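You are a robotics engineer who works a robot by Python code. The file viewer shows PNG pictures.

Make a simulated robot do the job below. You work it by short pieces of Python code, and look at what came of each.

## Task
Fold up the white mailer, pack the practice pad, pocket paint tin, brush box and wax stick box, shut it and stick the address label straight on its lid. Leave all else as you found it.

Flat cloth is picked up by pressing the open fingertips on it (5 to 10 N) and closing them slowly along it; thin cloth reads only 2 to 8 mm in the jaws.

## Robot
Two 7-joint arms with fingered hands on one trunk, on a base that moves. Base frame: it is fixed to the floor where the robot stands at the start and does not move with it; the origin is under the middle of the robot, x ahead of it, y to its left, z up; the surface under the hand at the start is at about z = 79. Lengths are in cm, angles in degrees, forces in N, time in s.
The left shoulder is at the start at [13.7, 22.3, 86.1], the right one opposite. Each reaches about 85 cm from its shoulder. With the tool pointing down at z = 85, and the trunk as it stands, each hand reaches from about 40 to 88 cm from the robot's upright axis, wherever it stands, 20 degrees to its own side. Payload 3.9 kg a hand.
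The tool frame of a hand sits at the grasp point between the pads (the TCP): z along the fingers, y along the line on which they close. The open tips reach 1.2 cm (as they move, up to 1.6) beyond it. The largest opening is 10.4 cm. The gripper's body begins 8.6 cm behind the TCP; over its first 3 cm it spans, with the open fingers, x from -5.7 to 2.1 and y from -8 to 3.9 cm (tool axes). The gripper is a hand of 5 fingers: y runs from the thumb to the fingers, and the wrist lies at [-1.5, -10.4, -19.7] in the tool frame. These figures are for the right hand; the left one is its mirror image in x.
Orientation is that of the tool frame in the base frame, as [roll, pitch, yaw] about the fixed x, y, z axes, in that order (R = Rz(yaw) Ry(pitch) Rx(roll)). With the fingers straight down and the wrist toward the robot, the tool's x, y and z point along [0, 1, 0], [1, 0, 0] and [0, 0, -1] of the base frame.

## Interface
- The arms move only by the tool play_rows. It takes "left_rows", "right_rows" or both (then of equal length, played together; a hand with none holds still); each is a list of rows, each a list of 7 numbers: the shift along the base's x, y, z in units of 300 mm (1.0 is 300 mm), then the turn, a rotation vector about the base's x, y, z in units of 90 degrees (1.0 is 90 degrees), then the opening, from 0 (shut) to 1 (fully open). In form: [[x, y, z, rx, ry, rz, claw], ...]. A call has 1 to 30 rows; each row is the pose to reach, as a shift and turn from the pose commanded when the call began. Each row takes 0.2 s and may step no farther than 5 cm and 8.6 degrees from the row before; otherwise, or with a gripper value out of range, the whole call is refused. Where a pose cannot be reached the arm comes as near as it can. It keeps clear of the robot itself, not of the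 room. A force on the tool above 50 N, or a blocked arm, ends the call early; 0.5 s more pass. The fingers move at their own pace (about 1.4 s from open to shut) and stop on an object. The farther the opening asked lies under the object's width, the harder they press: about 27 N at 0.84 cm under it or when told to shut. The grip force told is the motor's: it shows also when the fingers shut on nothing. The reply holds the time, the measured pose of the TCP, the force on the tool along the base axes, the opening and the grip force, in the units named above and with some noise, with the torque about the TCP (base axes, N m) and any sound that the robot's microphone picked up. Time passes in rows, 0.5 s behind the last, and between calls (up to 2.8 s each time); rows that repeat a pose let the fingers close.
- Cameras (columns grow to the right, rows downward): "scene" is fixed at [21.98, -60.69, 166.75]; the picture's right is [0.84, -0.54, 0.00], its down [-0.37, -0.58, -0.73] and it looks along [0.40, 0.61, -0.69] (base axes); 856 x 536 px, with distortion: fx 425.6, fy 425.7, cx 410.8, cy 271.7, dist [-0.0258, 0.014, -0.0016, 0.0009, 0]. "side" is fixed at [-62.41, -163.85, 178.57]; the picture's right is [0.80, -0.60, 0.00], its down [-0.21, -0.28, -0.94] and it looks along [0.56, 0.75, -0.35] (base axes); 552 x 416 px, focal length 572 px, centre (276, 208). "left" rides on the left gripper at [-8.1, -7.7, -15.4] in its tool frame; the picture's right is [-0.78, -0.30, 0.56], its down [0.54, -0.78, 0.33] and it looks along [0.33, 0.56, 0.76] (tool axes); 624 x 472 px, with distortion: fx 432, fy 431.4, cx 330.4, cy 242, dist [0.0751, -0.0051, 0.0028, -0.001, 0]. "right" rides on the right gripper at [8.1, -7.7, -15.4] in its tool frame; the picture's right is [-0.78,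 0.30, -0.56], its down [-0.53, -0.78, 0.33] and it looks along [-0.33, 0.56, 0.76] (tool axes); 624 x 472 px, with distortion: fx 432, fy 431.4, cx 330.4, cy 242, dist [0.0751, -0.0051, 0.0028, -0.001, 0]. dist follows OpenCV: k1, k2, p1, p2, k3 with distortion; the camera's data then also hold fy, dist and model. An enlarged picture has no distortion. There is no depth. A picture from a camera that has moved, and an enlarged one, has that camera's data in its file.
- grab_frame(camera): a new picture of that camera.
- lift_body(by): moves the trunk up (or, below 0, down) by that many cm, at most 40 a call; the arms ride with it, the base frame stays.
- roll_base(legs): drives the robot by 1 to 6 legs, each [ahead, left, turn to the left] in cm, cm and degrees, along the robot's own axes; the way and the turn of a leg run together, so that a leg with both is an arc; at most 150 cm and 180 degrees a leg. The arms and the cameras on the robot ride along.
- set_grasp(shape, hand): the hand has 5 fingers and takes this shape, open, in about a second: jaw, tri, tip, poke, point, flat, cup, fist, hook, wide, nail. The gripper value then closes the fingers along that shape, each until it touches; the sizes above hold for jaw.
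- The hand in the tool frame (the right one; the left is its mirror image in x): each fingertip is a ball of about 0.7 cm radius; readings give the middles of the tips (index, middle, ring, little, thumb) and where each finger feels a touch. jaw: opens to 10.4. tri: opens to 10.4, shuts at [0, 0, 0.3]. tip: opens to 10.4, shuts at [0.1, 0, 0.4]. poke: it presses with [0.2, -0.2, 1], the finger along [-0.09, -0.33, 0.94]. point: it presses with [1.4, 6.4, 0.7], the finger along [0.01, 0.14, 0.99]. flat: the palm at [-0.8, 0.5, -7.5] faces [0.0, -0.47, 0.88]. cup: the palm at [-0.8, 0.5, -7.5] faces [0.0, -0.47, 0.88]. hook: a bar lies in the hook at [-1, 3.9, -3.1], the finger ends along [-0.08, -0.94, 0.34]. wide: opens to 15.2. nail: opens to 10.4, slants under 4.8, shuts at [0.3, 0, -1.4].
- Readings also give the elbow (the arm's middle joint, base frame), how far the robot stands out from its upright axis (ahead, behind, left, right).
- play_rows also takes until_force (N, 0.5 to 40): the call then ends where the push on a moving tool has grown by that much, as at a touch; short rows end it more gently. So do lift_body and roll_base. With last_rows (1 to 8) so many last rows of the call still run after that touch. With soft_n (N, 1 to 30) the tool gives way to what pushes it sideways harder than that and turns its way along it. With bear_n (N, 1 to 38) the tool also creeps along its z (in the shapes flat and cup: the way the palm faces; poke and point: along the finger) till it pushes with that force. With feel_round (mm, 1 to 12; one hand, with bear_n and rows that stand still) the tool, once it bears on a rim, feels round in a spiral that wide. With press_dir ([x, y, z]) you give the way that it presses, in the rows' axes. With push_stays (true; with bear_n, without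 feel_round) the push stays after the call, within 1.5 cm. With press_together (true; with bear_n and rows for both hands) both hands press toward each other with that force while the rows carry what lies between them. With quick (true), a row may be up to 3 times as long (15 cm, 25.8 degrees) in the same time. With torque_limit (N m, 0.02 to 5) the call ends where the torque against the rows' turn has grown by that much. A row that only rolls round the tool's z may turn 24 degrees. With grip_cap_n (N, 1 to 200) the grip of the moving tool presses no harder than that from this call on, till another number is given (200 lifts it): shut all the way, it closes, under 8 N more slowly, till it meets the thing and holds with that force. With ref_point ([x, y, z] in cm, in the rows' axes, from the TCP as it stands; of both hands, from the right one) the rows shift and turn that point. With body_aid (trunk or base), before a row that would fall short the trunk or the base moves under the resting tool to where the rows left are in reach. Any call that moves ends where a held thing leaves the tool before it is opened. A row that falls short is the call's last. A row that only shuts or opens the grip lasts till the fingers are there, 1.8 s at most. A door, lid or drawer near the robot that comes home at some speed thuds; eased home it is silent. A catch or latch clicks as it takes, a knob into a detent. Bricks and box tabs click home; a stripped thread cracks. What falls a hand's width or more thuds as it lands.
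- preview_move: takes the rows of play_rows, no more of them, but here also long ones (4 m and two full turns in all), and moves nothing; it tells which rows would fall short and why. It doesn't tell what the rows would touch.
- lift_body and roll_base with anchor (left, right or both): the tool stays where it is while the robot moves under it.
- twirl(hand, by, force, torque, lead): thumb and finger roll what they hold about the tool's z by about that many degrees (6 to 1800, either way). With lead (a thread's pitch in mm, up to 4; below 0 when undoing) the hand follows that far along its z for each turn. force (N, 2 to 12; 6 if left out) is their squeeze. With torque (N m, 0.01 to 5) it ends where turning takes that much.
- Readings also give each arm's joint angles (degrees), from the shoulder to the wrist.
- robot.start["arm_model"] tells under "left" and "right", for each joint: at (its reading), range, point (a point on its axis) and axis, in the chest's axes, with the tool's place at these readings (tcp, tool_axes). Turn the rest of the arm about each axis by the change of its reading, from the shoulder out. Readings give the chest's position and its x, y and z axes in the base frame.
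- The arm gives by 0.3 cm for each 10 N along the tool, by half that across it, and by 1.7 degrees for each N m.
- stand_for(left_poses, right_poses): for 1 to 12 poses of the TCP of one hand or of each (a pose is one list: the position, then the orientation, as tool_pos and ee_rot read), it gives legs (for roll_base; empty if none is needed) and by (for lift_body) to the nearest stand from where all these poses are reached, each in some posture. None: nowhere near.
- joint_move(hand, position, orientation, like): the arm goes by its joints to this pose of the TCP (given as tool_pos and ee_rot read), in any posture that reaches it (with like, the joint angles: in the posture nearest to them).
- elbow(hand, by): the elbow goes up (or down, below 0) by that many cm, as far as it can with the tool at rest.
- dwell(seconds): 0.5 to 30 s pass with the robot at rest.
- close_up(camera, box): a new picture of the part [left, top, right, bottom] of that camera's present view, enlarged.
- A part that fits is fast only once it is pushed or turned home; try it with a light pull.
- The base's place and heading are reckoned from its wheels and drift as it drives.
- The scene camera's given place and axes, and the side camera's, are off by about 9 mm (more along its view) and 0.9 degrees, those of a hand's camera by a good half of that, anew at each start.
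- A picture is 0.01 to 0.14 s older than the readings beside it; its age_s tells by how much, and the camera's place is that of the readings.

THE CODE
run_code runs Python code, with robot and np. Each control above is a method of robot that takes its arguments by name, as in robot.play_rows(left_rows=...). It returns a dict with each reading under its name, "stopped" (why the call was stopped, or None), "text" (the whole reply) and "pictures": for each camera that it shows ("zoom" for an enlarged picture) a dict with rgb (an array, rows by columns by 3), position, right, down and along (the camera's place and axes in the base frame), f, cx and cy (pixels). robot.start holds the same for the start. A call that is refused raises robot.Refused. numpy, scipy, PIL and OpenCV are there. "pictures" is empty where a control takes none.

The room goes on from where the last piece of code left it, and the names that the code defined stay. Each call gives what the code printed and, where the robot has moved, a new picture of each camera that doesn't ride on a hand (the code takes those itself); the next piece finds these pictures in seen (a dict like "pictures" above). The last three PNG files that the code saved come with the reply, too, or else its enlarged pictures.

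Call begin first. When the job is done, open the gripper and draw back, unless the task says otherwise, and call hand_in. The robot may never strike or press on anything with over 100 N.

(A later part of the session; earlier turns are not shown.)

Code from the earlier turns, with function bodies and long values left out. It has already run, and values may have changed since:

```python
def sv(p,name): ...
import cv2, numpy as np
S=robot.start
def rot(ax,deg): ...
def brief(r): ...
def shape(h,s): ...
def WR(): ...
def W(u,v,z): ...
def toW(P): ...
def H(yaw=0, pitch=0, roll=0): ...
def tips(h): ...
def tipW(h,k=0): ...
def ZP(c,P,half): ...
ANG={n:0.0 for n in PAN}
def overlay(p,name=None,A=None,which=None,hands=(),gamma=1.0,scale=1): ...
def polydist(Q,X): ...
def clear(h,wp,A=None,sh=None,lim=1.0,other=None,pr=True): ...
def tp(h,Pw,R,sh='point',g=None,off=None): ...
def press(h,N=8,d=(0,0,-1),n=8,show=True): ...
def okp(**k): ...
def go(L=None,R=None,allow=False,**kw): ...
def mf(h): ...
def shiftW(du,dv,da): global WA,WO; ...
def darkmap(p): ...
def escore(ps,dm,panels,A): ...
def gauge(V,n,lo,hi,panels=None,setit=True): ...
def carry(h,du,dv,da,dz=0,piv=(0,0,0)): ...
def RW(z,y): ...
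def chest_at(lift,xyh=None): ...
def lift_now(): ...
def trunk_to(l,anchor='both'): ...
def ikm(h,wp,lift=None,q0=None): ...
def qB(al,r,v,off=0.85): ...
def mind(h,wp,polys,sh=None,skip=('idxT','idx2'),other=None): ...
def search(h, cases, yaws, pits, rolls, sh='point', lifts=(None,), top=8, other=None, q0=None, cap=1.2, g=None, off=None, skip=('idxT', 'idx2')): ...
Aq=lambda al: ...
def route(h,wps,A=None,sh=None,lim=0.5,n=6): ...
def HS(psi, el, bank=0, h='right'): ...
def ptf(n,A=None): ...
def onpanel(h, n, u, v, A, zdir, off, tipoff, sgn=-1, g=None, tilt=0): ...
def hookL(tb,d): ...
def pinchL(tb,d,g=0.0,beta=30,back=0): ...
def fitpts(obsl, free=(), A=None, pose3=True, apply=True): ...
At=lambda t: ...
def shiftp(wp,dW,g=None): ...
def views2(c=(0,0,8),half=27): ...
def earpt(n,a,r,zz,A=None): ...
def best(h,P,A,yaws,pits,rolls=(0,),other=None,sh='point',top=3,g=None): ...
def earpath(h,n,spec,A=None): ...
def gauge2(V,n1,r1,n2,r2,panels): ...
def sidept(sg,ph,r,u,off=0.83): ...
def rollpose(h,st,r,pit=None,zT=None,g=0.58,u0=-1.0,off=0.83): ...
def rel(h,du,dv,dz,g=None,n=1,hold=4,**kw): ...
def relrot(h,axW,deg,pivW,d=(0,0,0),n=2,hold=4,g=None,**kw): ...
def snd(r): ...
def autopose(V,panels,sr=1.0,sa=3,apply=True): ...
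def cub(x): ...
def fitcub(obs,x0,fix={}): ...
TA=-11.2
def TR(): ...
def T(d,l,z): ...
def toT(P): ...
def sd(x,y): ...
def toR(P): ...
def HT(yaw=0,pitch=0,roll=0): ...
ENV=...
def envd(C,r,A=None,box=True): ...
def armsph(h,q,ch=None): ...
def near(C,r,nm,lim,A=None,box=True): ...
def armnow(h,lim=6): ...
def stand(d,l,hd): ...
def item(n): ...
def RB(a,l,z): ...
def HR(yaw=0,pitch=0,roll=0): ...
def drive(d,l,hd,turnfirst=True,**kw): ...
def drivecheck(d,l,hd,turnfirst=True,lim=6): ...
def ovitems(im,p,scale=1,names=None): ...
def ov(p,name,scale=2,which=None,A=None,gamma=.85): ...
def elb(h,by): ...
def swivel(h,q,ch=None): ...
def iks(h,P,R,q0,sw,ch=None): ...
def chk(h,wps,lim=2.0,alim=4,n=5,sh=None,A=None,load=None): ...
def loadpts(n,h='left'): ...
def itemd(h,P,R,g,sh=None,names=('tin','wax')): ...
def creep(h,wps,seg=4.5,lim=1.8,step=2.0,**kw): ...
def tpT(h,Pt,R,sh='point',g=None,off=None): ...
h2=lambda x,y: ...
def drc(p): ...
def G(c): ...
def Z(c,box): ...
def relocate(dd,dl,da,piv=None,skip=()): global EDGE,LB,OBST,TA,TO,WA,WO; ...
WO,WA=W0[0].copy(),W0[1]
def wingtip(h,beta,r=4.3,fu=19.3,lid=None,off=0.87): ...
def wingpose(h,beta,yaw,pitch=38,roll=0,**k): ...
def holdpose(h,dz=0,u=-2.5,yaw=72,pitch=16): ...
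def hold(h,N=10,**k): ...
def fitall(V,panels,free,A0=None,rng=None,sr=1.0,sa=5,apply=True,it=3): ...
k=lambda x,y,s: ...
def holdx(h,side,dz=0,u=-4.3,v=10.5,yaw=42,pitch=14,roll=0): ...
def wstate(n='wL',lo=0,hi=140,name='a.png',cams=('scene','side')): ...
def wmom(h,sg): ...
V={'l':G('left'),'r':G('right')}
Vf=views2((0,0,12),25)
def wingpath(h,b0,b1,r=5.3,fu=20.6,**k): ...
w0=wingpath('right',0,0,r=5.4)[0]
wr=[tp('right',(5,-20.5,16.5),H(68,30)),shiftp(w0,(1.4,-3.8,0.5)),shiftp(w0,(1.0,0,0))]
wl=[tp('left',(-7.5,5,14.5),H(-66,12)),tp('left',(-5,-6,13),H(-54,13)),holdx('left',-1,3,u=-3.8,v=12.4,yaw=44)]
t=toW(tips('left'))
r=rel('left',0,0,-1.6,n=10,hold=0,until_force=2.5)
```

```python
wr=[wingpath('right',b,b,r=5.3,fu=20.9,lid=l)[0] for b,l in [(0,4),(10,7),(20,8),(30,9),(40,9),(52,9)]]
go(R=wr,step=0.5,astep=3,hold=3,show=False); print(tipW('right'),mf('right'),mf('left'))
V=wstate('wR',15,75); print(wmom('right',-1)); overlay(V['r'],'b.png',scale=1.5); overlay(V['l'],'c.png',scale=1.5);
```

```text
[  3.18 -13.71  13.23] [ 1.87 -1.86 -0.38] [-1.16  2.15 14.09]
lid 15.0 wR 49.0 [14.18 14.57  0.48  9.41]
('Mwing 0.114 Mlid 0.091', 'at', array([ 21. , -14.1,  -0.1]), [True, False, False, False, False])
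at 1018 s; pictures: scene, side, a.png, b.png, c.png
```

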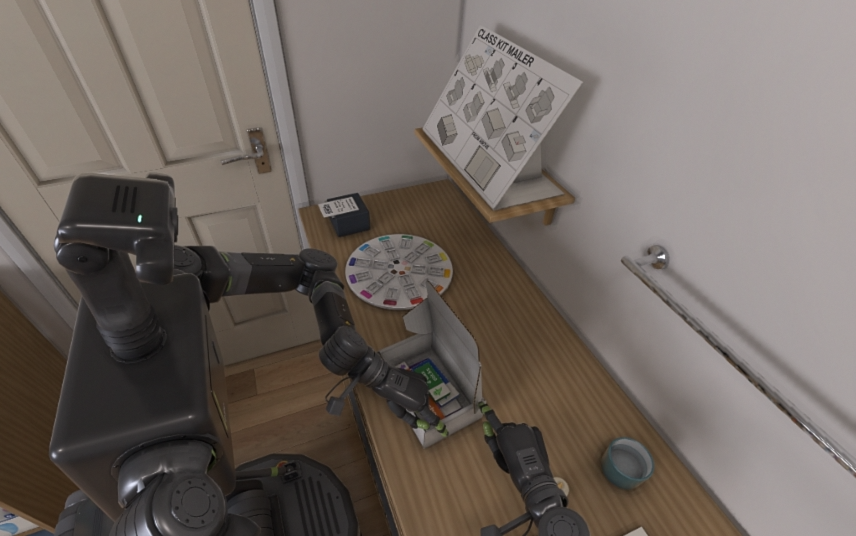

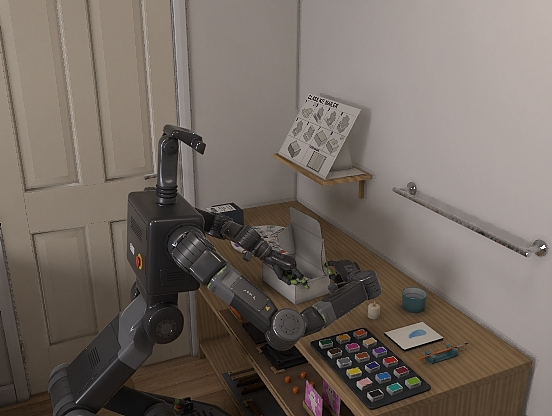

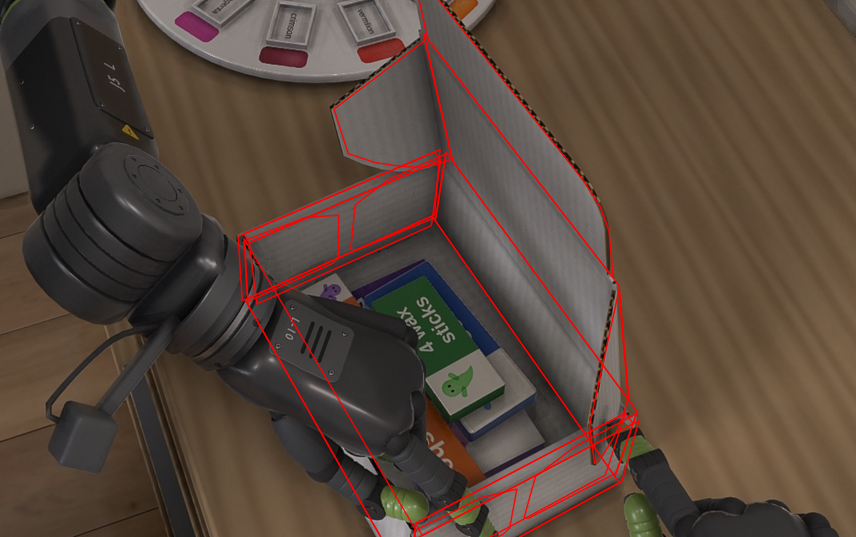

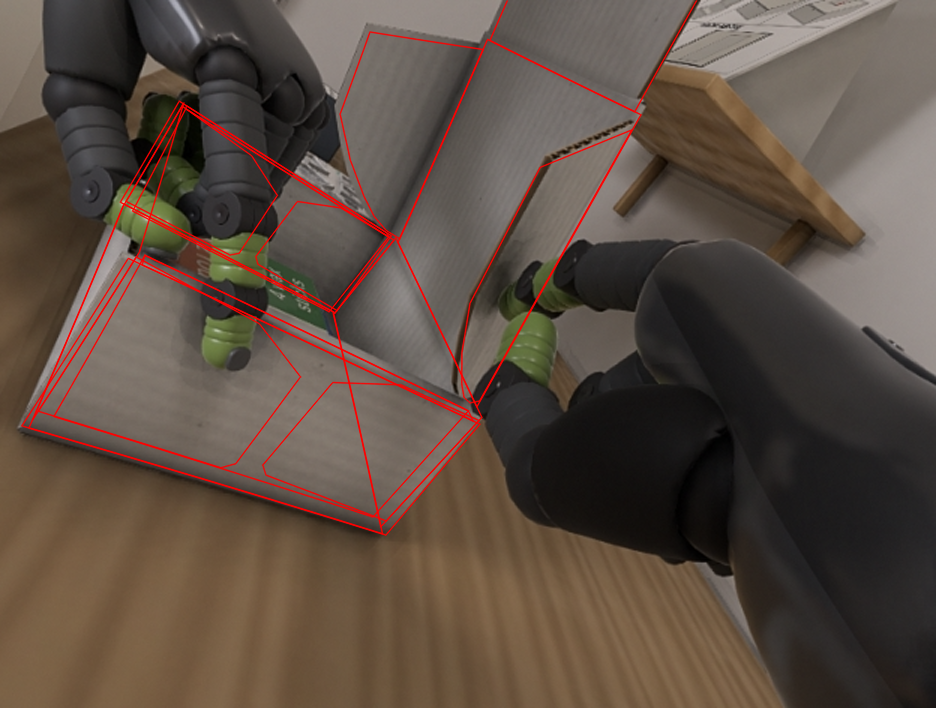

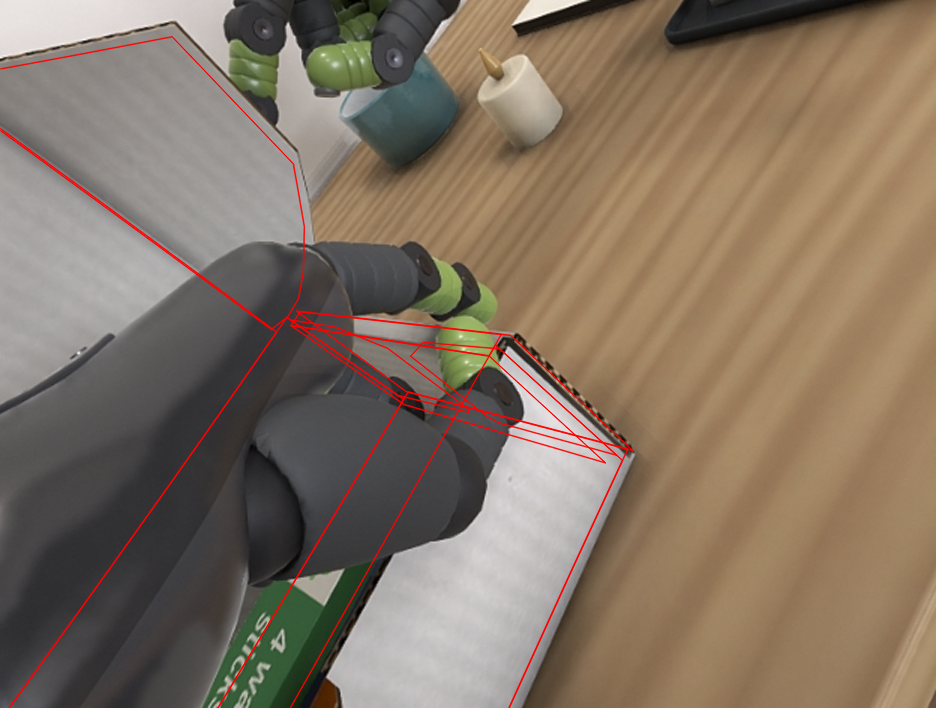

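```python
wr=[wingpath('right',b,b,r=4.8,fu=21,lid=l)[0] for b,l in [(60,12),(72,10),(85,9),(100,8),(113,7)]]
go(R=wr,step=0.5,astep=3,hold=3,show=False); print(tipW('right'),mf('right'),mf('left'))
ANG['lid']=8
V=wstate('wR',90,135); print(wmom('right',-1)); overlay(V['l'],'c.png',scale=1.5); overlay(V['r'],'b.png',scale=1.5);
```

```text
[ 2.08 -8.62 13.75] [-0.45 -2.1   0.38] [ 1.44  1.31 12.48]
lid 7.0 wR 117.0 [14.53 12.    0.67  4.32]
('Mwing 0.098 Mlid -0.011', 'at', array([ 21.1, -14.3,  -0.5]), [True, False, False, False, False])
at 1021 s; pictures: scene, side, a.png, c.png, b.png
```

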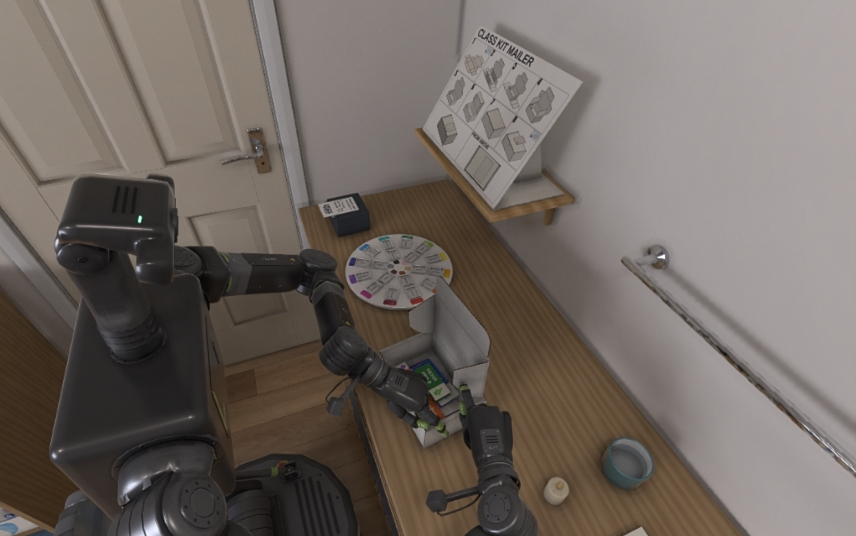

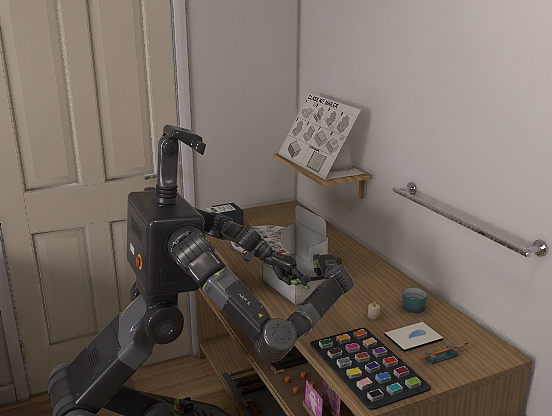

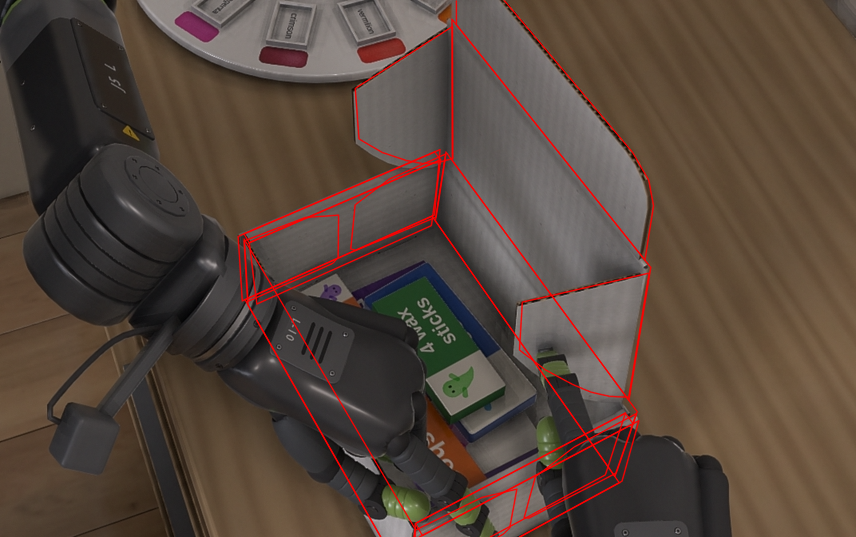

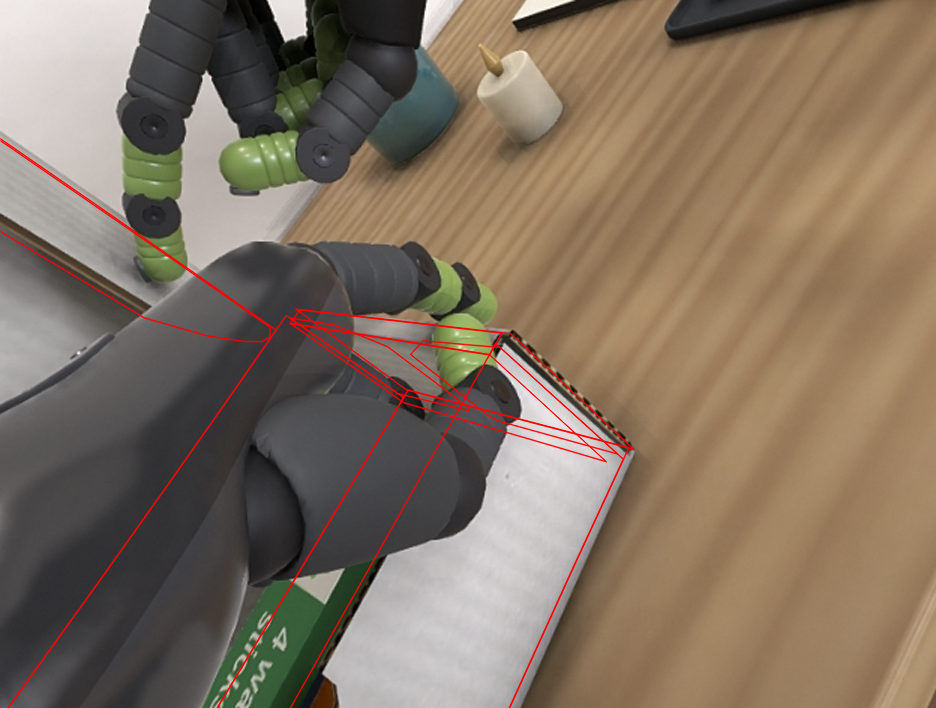

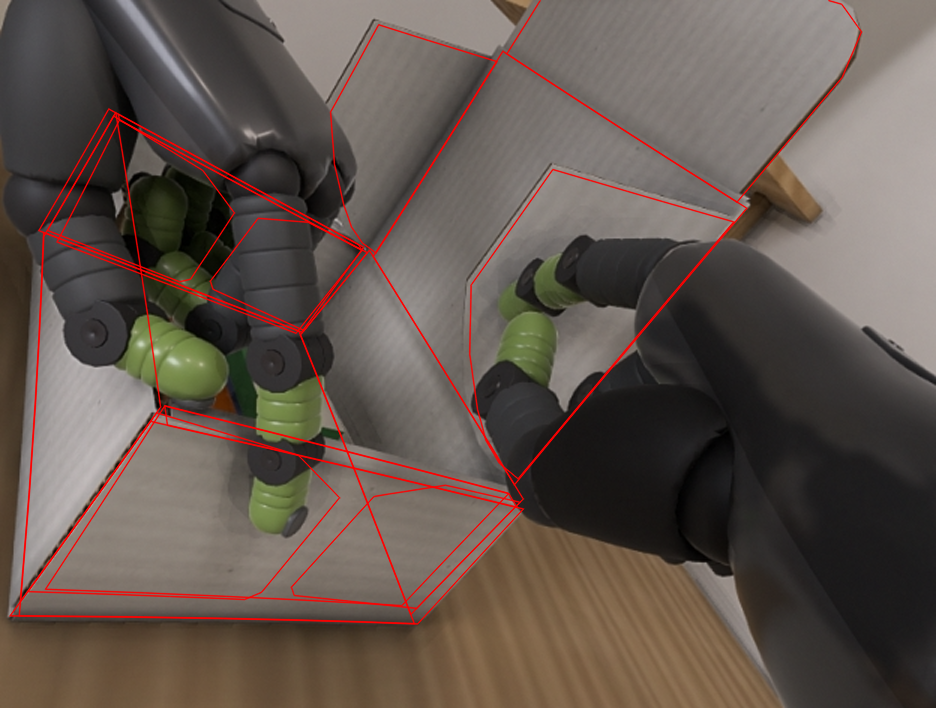

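```python
wr=[wingpath('right',b,b,r=4.8,fu=21,lid=l)[0] for b,l in [(118,6),(123,5.5)]]
go(R=wr,step=0.5,astep=3,hold=3,show=False); V=wstate('wR',100,140); print(wmom('right',-1))
wr=[wingpath('right',b,b,r=4.9,fu=21,lid=l)[0] for b,l in [(110,6),(95,6),(80,6),(66,6)]]
go(R=wr,step=0.6,astep=3,hold=3,show=False); V=wstate('wR',60,120,name='a.png')
overlay(V['l'],'c.png',scale=1.5); overlay(V['r'],'b.png',scale=1.5);
```

```text
lid 5.0 wR 128.0 [13.44 12.11  0.86  3.61]
('Mwing 0.098 Mlid -0.010', 'at', array([ 21.1, -14. ,  -0.4]), [True, False, False, False, False])
lid 5.0 wR 86.0 [13.04 15.81  2.67  4.74]
at 1026 s; pictures: scene, side, a.png, c.png, b.png
```

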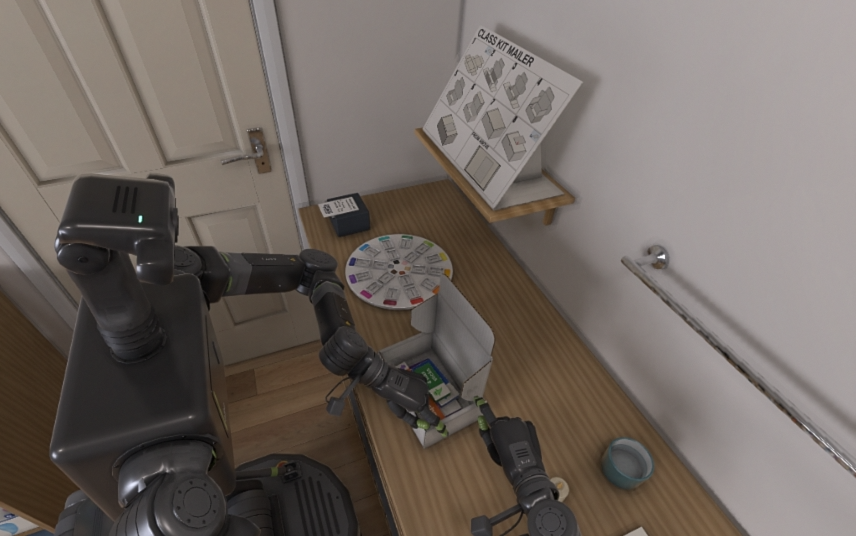

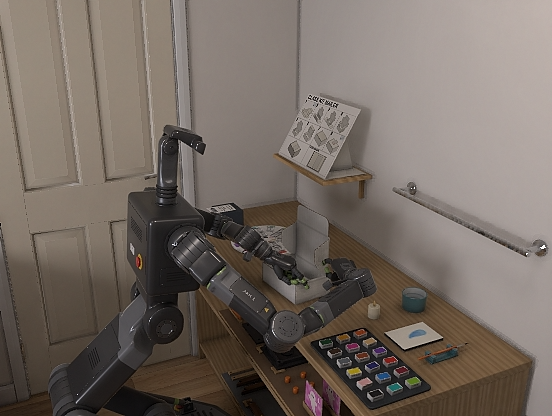

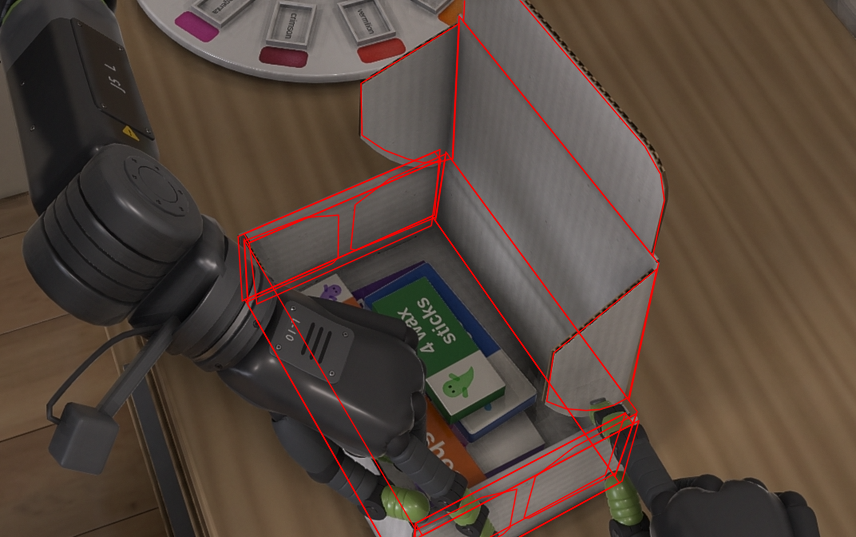

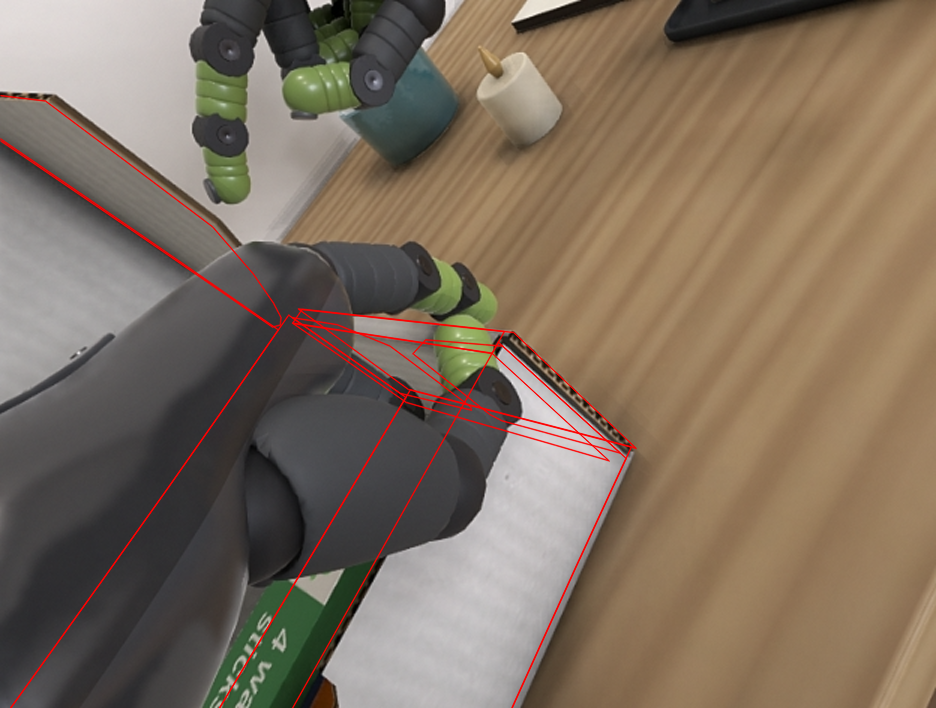

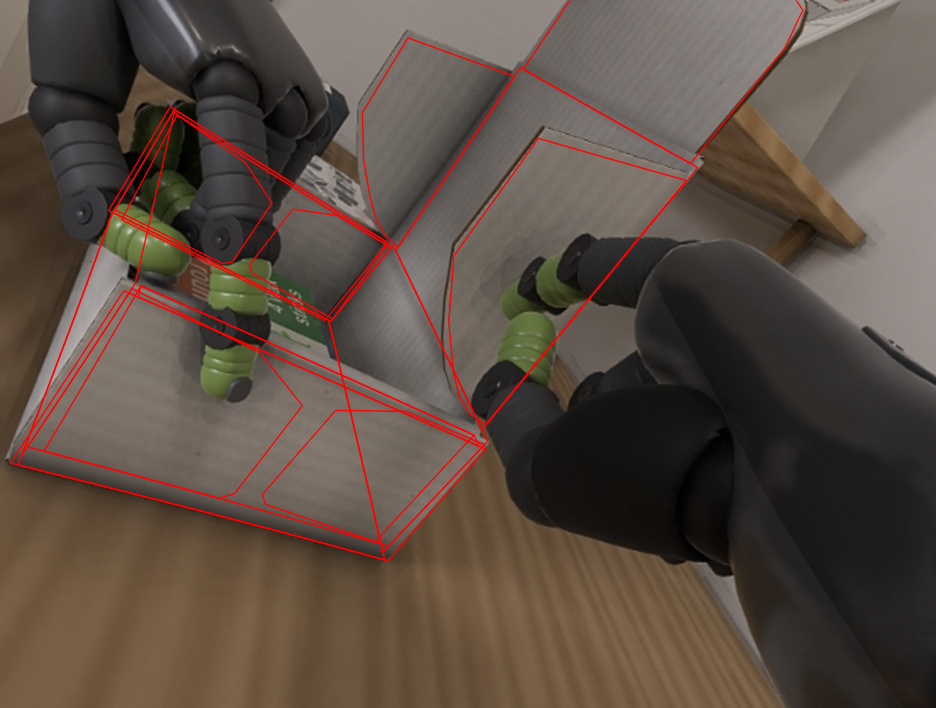

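```python
go(R=[carry('right',-1,-4,0,dz=2),tp('right',(-1,-20,24),H(55,20))],step=2,hold=0,show=False)
wl=[carry('left',0,-0.3,0,dz=4),tp('left',(-5.5,-5,14),H(-54,13)),tp('left',(-6.5,5,14.5),H(-68,12)),holdpose('left',5)]
chk('left',wl,lim=1.5)
go(L=wl,step=2.5,hold=2,show=False)
shape('right','jaw')
V={'l':G('left'),'r':G('right')}; Vf=views2((0,0,12),25)
autopose({**V,**Vf},['F','wL','wR','tuck'],sr=0.6,sa=1.5,apply=False)
overlay(V['l'],'a.png',scale=1.5); overlay(Vf['scene'],'c.png')
def tuckpin(lid,th,lag=0,g=0.0,fu=33.4,v=-3,back=0):
    A={'lid':lid,'tuck':th}; w=onpanel('right','tuck',fu+back,v,A,(-1,0,0),0,(0,0,0),sgn=-1,g=g)
    c=w[0]+w[1]@np.array([0,0,0.35]); Q=rot(WR()[:,1],lag+1e-9); return (c+Q@(w[0]-c),Q@w[1],g)
hp=holdpose('left')
TP=[(5,0,0),(9,10,-3),(8,20,-2),(5,40,2),(2,60,5),(-1,80,9),(-3,100,13)]
for l,t,lg in TP:
    w=tuckpin(l,t,lg); print(l,t,toW(w[0]).round(1),(w[1][:,2]@WR()).round(2),clear('right',w,A={'lid':l,'tuck':t},lim=1.0,other=(hp[0],hp[1],1,'point'),pr=False))
```

```text
0 [68, 18, -75, 121, 26, -78, 56] err 0.0 {'F/mid': 0.6, 'oR/idx': 0.8, 'iR/thb': 1.0, 'sR/idx': 0.8}
1 [67, 34, -63, 131, 46, -73, 40] err 0.0 {}
2 [56, 53, -45, 130, 76, -64, 4] err 0.0 {}
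3 [45, 58, -35, 119, 91, -59, -22] err 0.0 {}
autopose [56.13  0.05  0.    0.2 ]
5 0 [ 6.8 -3.  26.4] [ 0.03  0.   -1.  ] [('tuck', 'midT', -0.3)]
9 10 [ 4.6 -3.  26.1] [ 0.33 -0.   -0.95] [('tuck', 'ringT', -0.3)]
8 20 [ 4.1 -3.  25.9] [ 0.45  0.   -0.89] [('tuck', 'ringT', -0.3)]
5 40 [ 3.6 -3.  25.1] [ 0.64  0.   -0.77] [('tuck', 'idxT', -0.3)]
2 60 [ 3.4 -3.  24. ] [ 0.81 -0.   -0.59] [('tuck', 'idxT', -0.3)]
-1 80 [ 3.5 -3.  22.6] [ 0.92 -0.   -0.39] [('tuck', 'idxT', -0.3)]
-3 100 [ 3.9 -3.  21. ] [ 0.99  0.   -0.16] [('tuck', 'midT', -0.3)]
at 1034 s; pictures: scene, side, a.png, c.png
```

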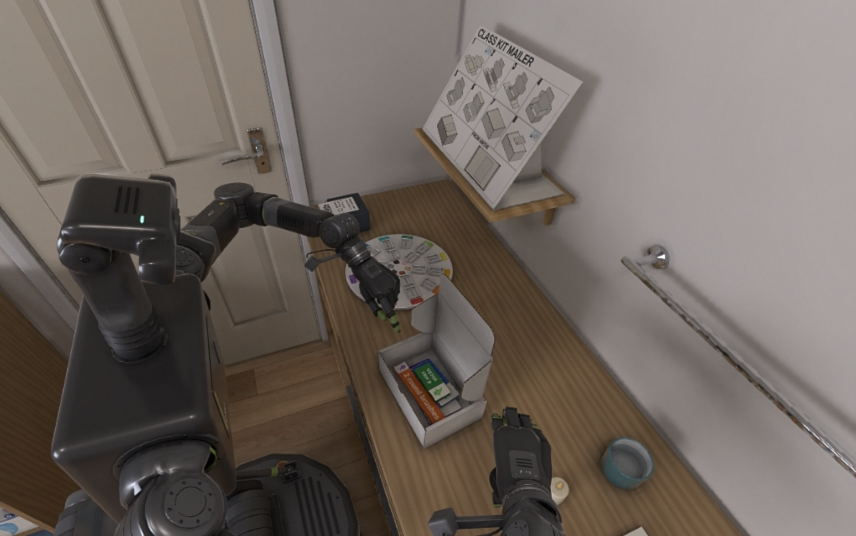

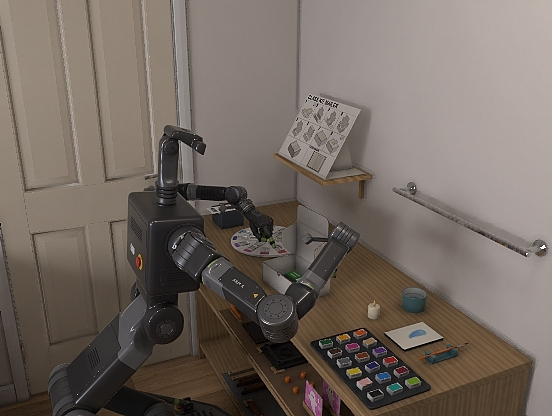

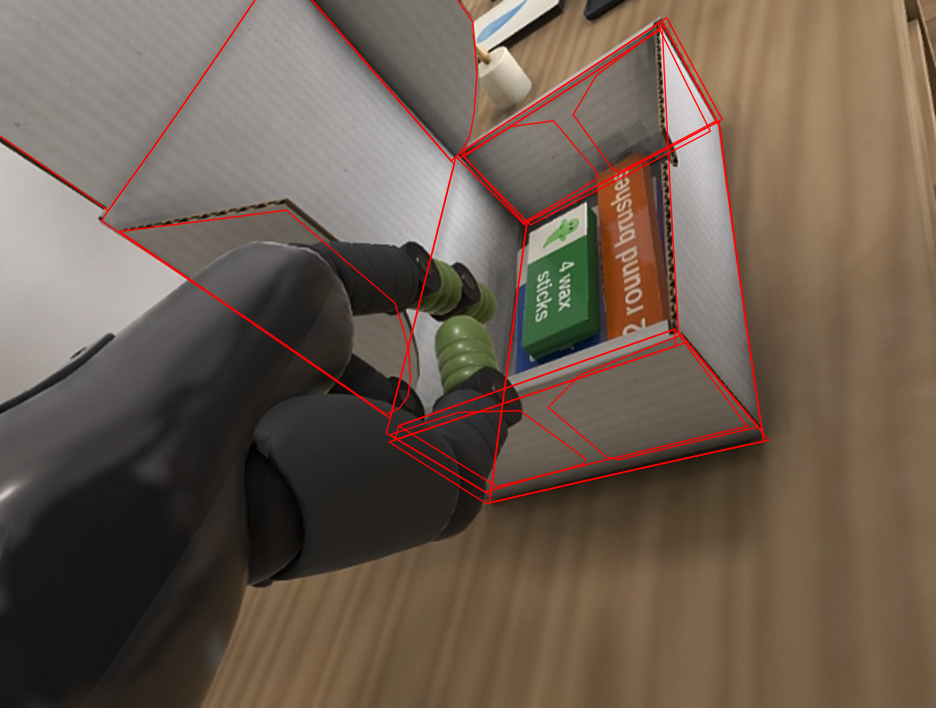

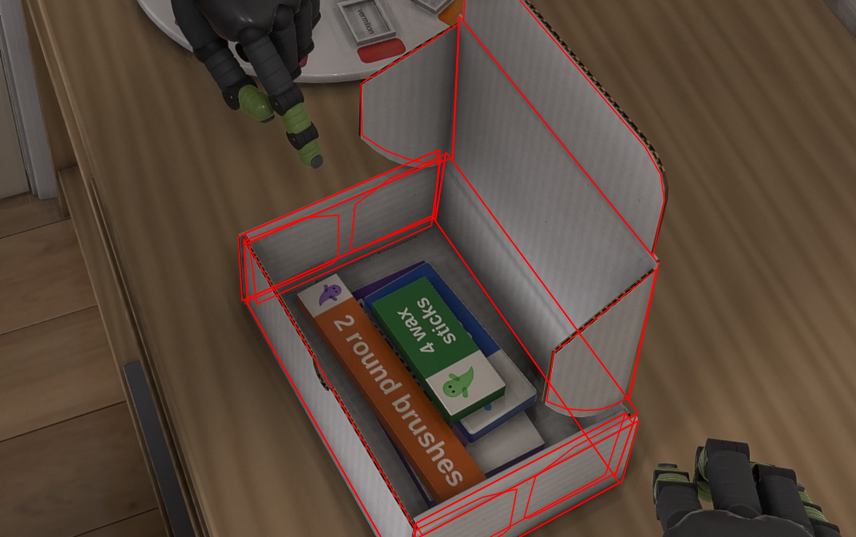

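```python
import inspect
V=views2((3,0,14),27)
print(type(V), V.keys() if isinstance(V,dict) else len(V))
```

```text
<class 'dict'> dict_keys(['scene', 'side'])
at 1036 s; pictures: 1265_zoom.png, 1266_zoom.png
```

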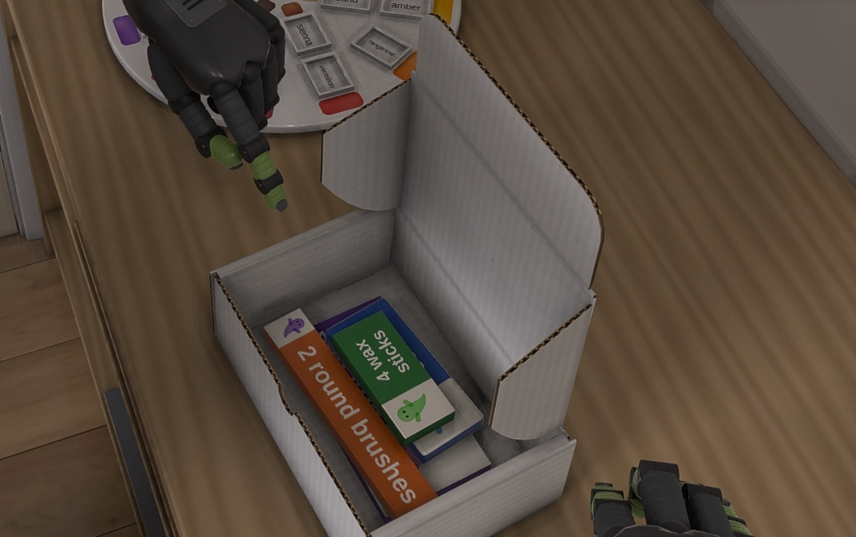

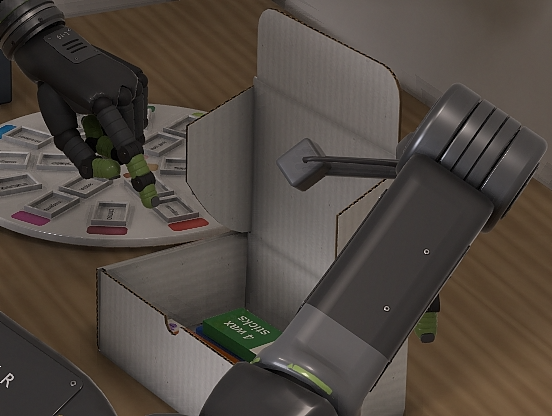

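```python
brief(S)
wps=[shiftp(tuckpin(5,0,0,0.45,back=6),(0,-10,3)),tuckpin(5,0,0,0.45,back=6),tuckpin(5,0,0,0.45,back=0)]
print([toW(w[0]).round(1) for w in wps])
path=[tuckpin(*t,0.0) for t in TP]
chk('right',wps+path)
print(okp(R=wps+path))
for t,w in zip(TP,path): clear('right',w,A={'lid':t[0],'tuck':t[1]},other=(*holdpose('left',0)[:2],1.0))
```

```text
t=1033.2 stopped=None
 L pos[53.02, -3.62, 89.76] rot[164.9, -0.5, 13.6] F[-0.3, 0.3, -0.3] w=0.02 gf=0.2 q[67, 67, -64, 120, 97, -45, -23]
 R pos[49.29, -46.03, 100.89] rot[160.3, 0.0, 140.7] F[0.1, 0.1, -0.9] w=9.65 gf=0.1 q[56, 67, -28, 104, 112, -68, -34]
[array([  6.6, -13. ,  35.4]), array([ 6.6, -3. , 32.4]), array([ 6.8, -3. , 26.4])]
0 [103, 28, -54, 89, 63, -104, 43] err 0.0 {}
1 [99, 15, -54, 88, 54, -107, 52] err 0.0 {}
2 [91, 17, -57, 94, 50, -103, 54] err 0.0 {}
3 [91, 17, -57, 94, 50, -103, 54] err 0.0 {'tuck/idx': 0.8, 'tuck/mid': -0.3}
4 [84, 21, -57, 114, 34, -102, 61] err 0.0 {'tuck/rin': -0.9, 'tuck/idx': -0.8, 'tuck/mid': -0.8}
5 [80, 23, -58, 120, 24, -101, 62] err 0.0 {'tuck/mid': -0.3}
6 [73, 25, -62, 128, 5, -96, 64] err 0.0 {'tuck/mid': 0.6}
7 [65, 27, -68, 130, -18, -88, 68] err 0.0 {'tuck/mid': 1.4}
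8 [58, 30, -73, 127, -41, -79, 76] err 0.0 {}
9 [52, 30, -77, 119, -65, -74, 90] err 0.0 {'tuck/idx': 1.9, 'tuck/mid': 1.8, 'lid/mid': 1.8}
True
[('tuck', 'midT', -0.3)]
[('tuck', 'ringT', -0.3)]
[('tuck', 'ringT', -0.3)]
[('tuck', 'idxT', -0.3)]
[('tuck', 'idxT', -0.3)]
[('tuck', 'idxT', -0.3)]
[('tuck', 'midT', -0.3)]
at 1038 s; pictures: scene, side
```

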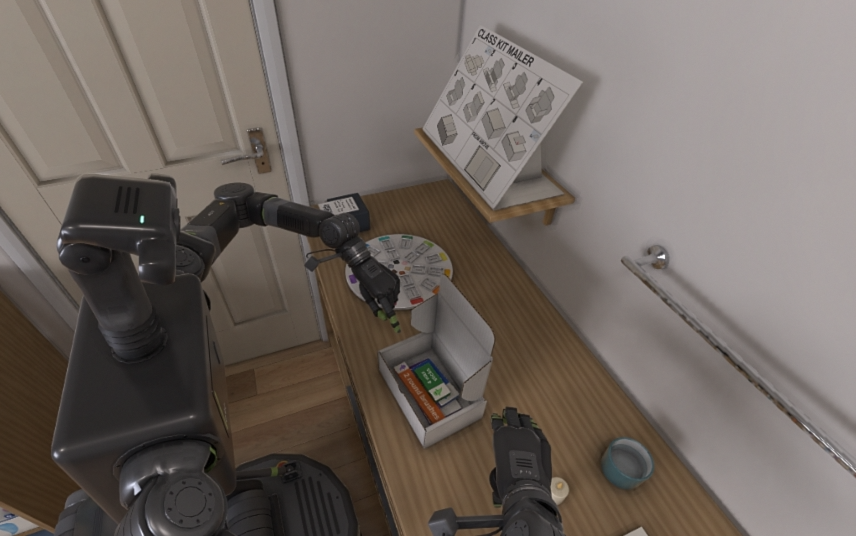

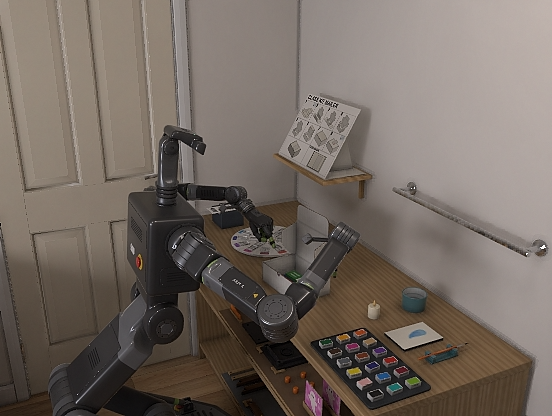

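```python
p=Z('scene',[415,20,590,215]); sv(p,'sheet.png')
go(R=wps[:2],step=3,show=True)
print(armnow('right',8))
V=views2((3,0,20),25); overlay(V['scene'],'a.png',hands=('right',)); ov(G('right'),'b.png',scale=1.5)
```

```text
t=1045.0 stopped=None
 L pos[53.08, -3.56, 89.8] rot[164.9, -0.4, 13.6] F[0.4, 0.5, 0.1] w=0.02 gf=0.1 q[67, 67, -64, 120, 97, -45, -23]
 R pos[60.87, -24.09, 111.46] rot[178.0, 0.2, 85.3] F[-0.1, 0.3, 0.1] w=4.67 gf=0.0 q[101, 17, -59, 89, 58, -104, 54]
 right joints allow a turn about the tool's z of: [100.0, -120.0]
[]
at 1045 s; pictures: scene, side, sheet.png, a.png, b.png
```

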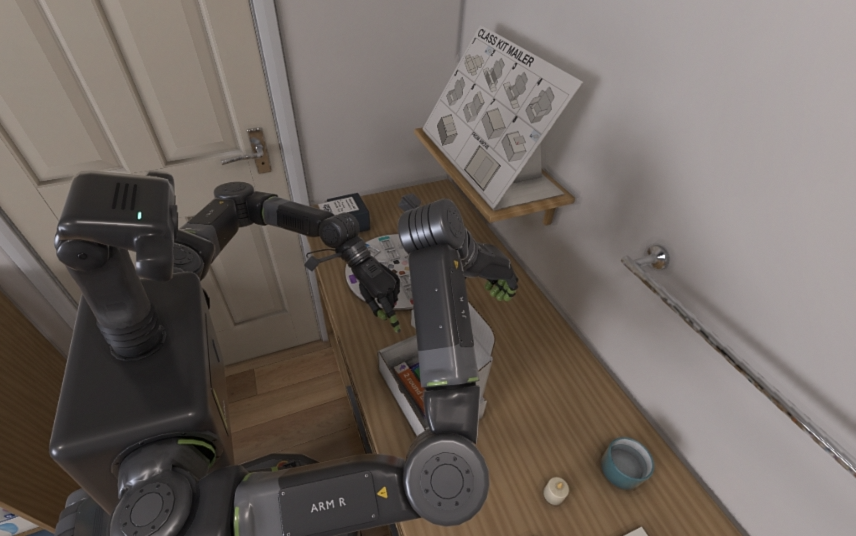

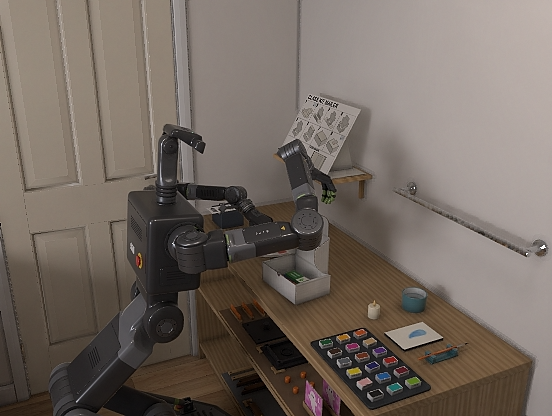

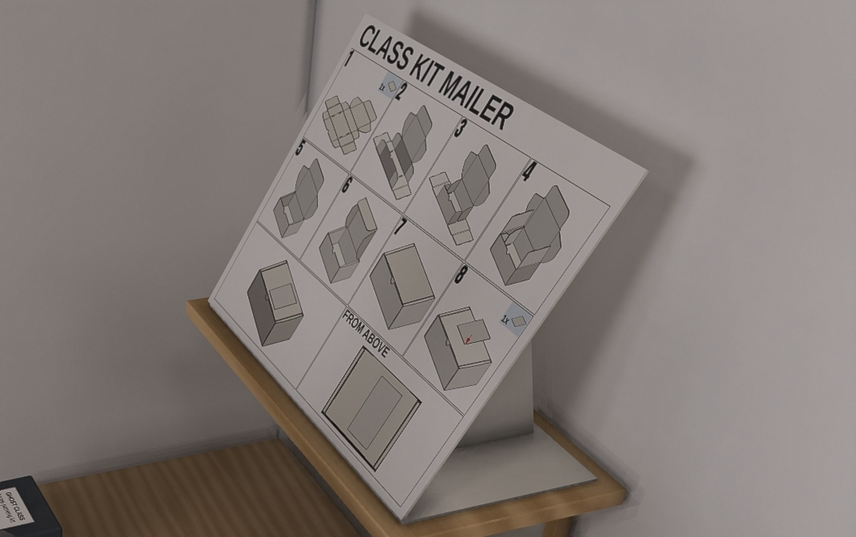

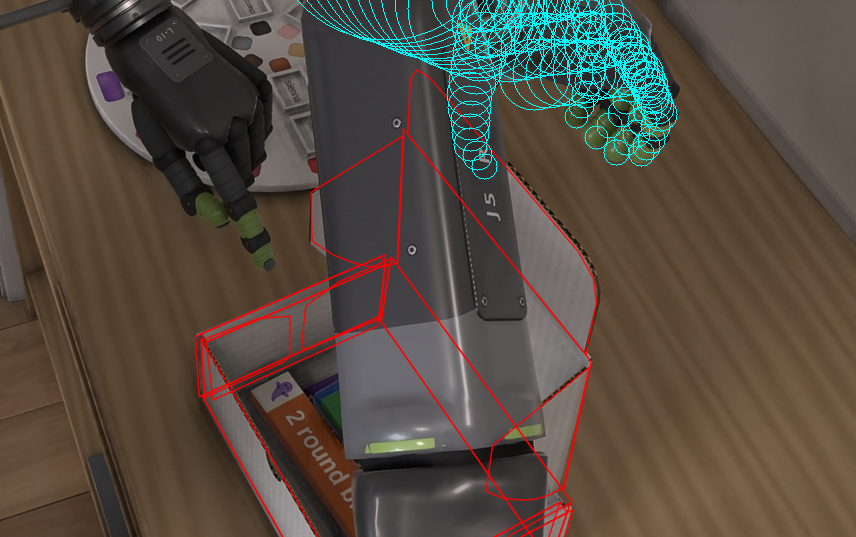

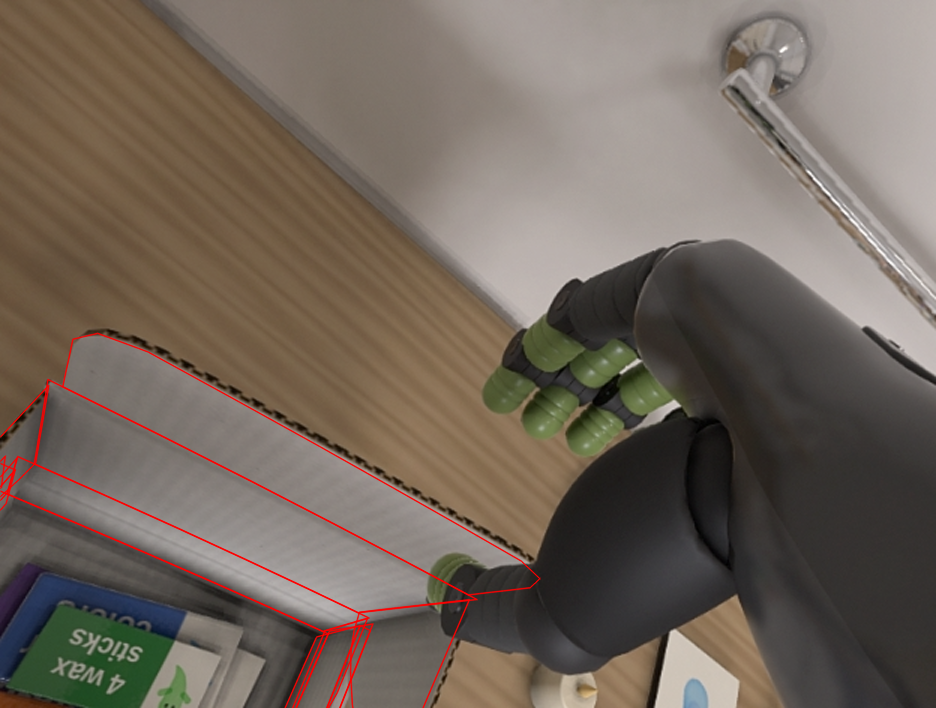

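```python
hold('left',N=12); press('left',14,show=False); print(mf('left'),tipW('left'))
go(R=[tuckpin(5,0,0,0.45,back=0)],step=1.5,hold=1,until_force=3)
r=rel('right',0,0,0,g=0.0,n=1,hold=6,grip_cap_n=12); brief(r); print(mf('right'),mf('left'),r['right_touch'])
ov(G('right'),'b.png',scale=1.5); ov(G('left'),'c.png',scale=1.5)
```

```text
touch [-2.54 10.53  8.16] [[-1.48, 6.32, 0.47], None, None, None, None]
press [-2.48 10.24  8.02] [-0.76  2.32  8.25]
[-0.89  1.2  13.82] [-2.52 10.29  7.98]
t=1056.5 stopped=None
 L pos[52.92, -4.07, 85.08] rot[162.0, -0.1, 13.3] F[-0.5, 0.0, 13.6] w=9.62 gf=0.1 q[59, 66, -65, 117, 97, -37, -30]
 R pos[61.27, -24.39, 105.47] rot[177.9, 0.2, 85.2] F[-0.4, 0.3, -0.3] w=4.67 gf=0.1 q[94, 19, -62, 95, 54, -100, 57]
 left_touch: [[-1.37, 6.08, 0.36], -, -, -, -] | right joints allow a turn about the tool's z of: [110.0, -130.0]
t=1059.6 stopped=None
 L pos[52.92, -4.05, 85.08] rot[162.0, -0.1, 13.3] F[-0.5, 0.1, 13.0] w=9.62 gf=0.1 q[59, 66, -65, 117, 97, -37, -30]
 R pos[61.25, -24.37, 105.48] rot[178.0, 0.2, 85.6] F[-0.3, 0.0, 0.2] w=0.0 gf=11.9 q[94, 19, -61, 95, 54, -100, 57]
 left_mean force: [-0.21, -0.3, 13.88] | left_touch: [[-1.39, 6.09, 0.45], -, -, -, -] | right_mean force: [0.11, 0.0, 0.17] | right_touch: [[0.65, -0.22, 0.38], [-1.1, -0.25, 0.35], [-2.67, -0.12, 0.11], [-4.29, -0.12, -1.26], [0.03, -0.45, 0.33]] | right joints allow a turn about the tool's z of: [110.0, -130.0]
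[0.11 0.01 0.17] [-0.18 -0.32 13.88] [[0.65, -0.22, 0.38], [-1.1, -0.25, 0.35], [-2.67, -0.12, 0.11], [-4.29, -0.12, -1.26], [0.03, -0.45, 0.33]]
at 1060 s; pictures: scene, side, b.png, c.png
```

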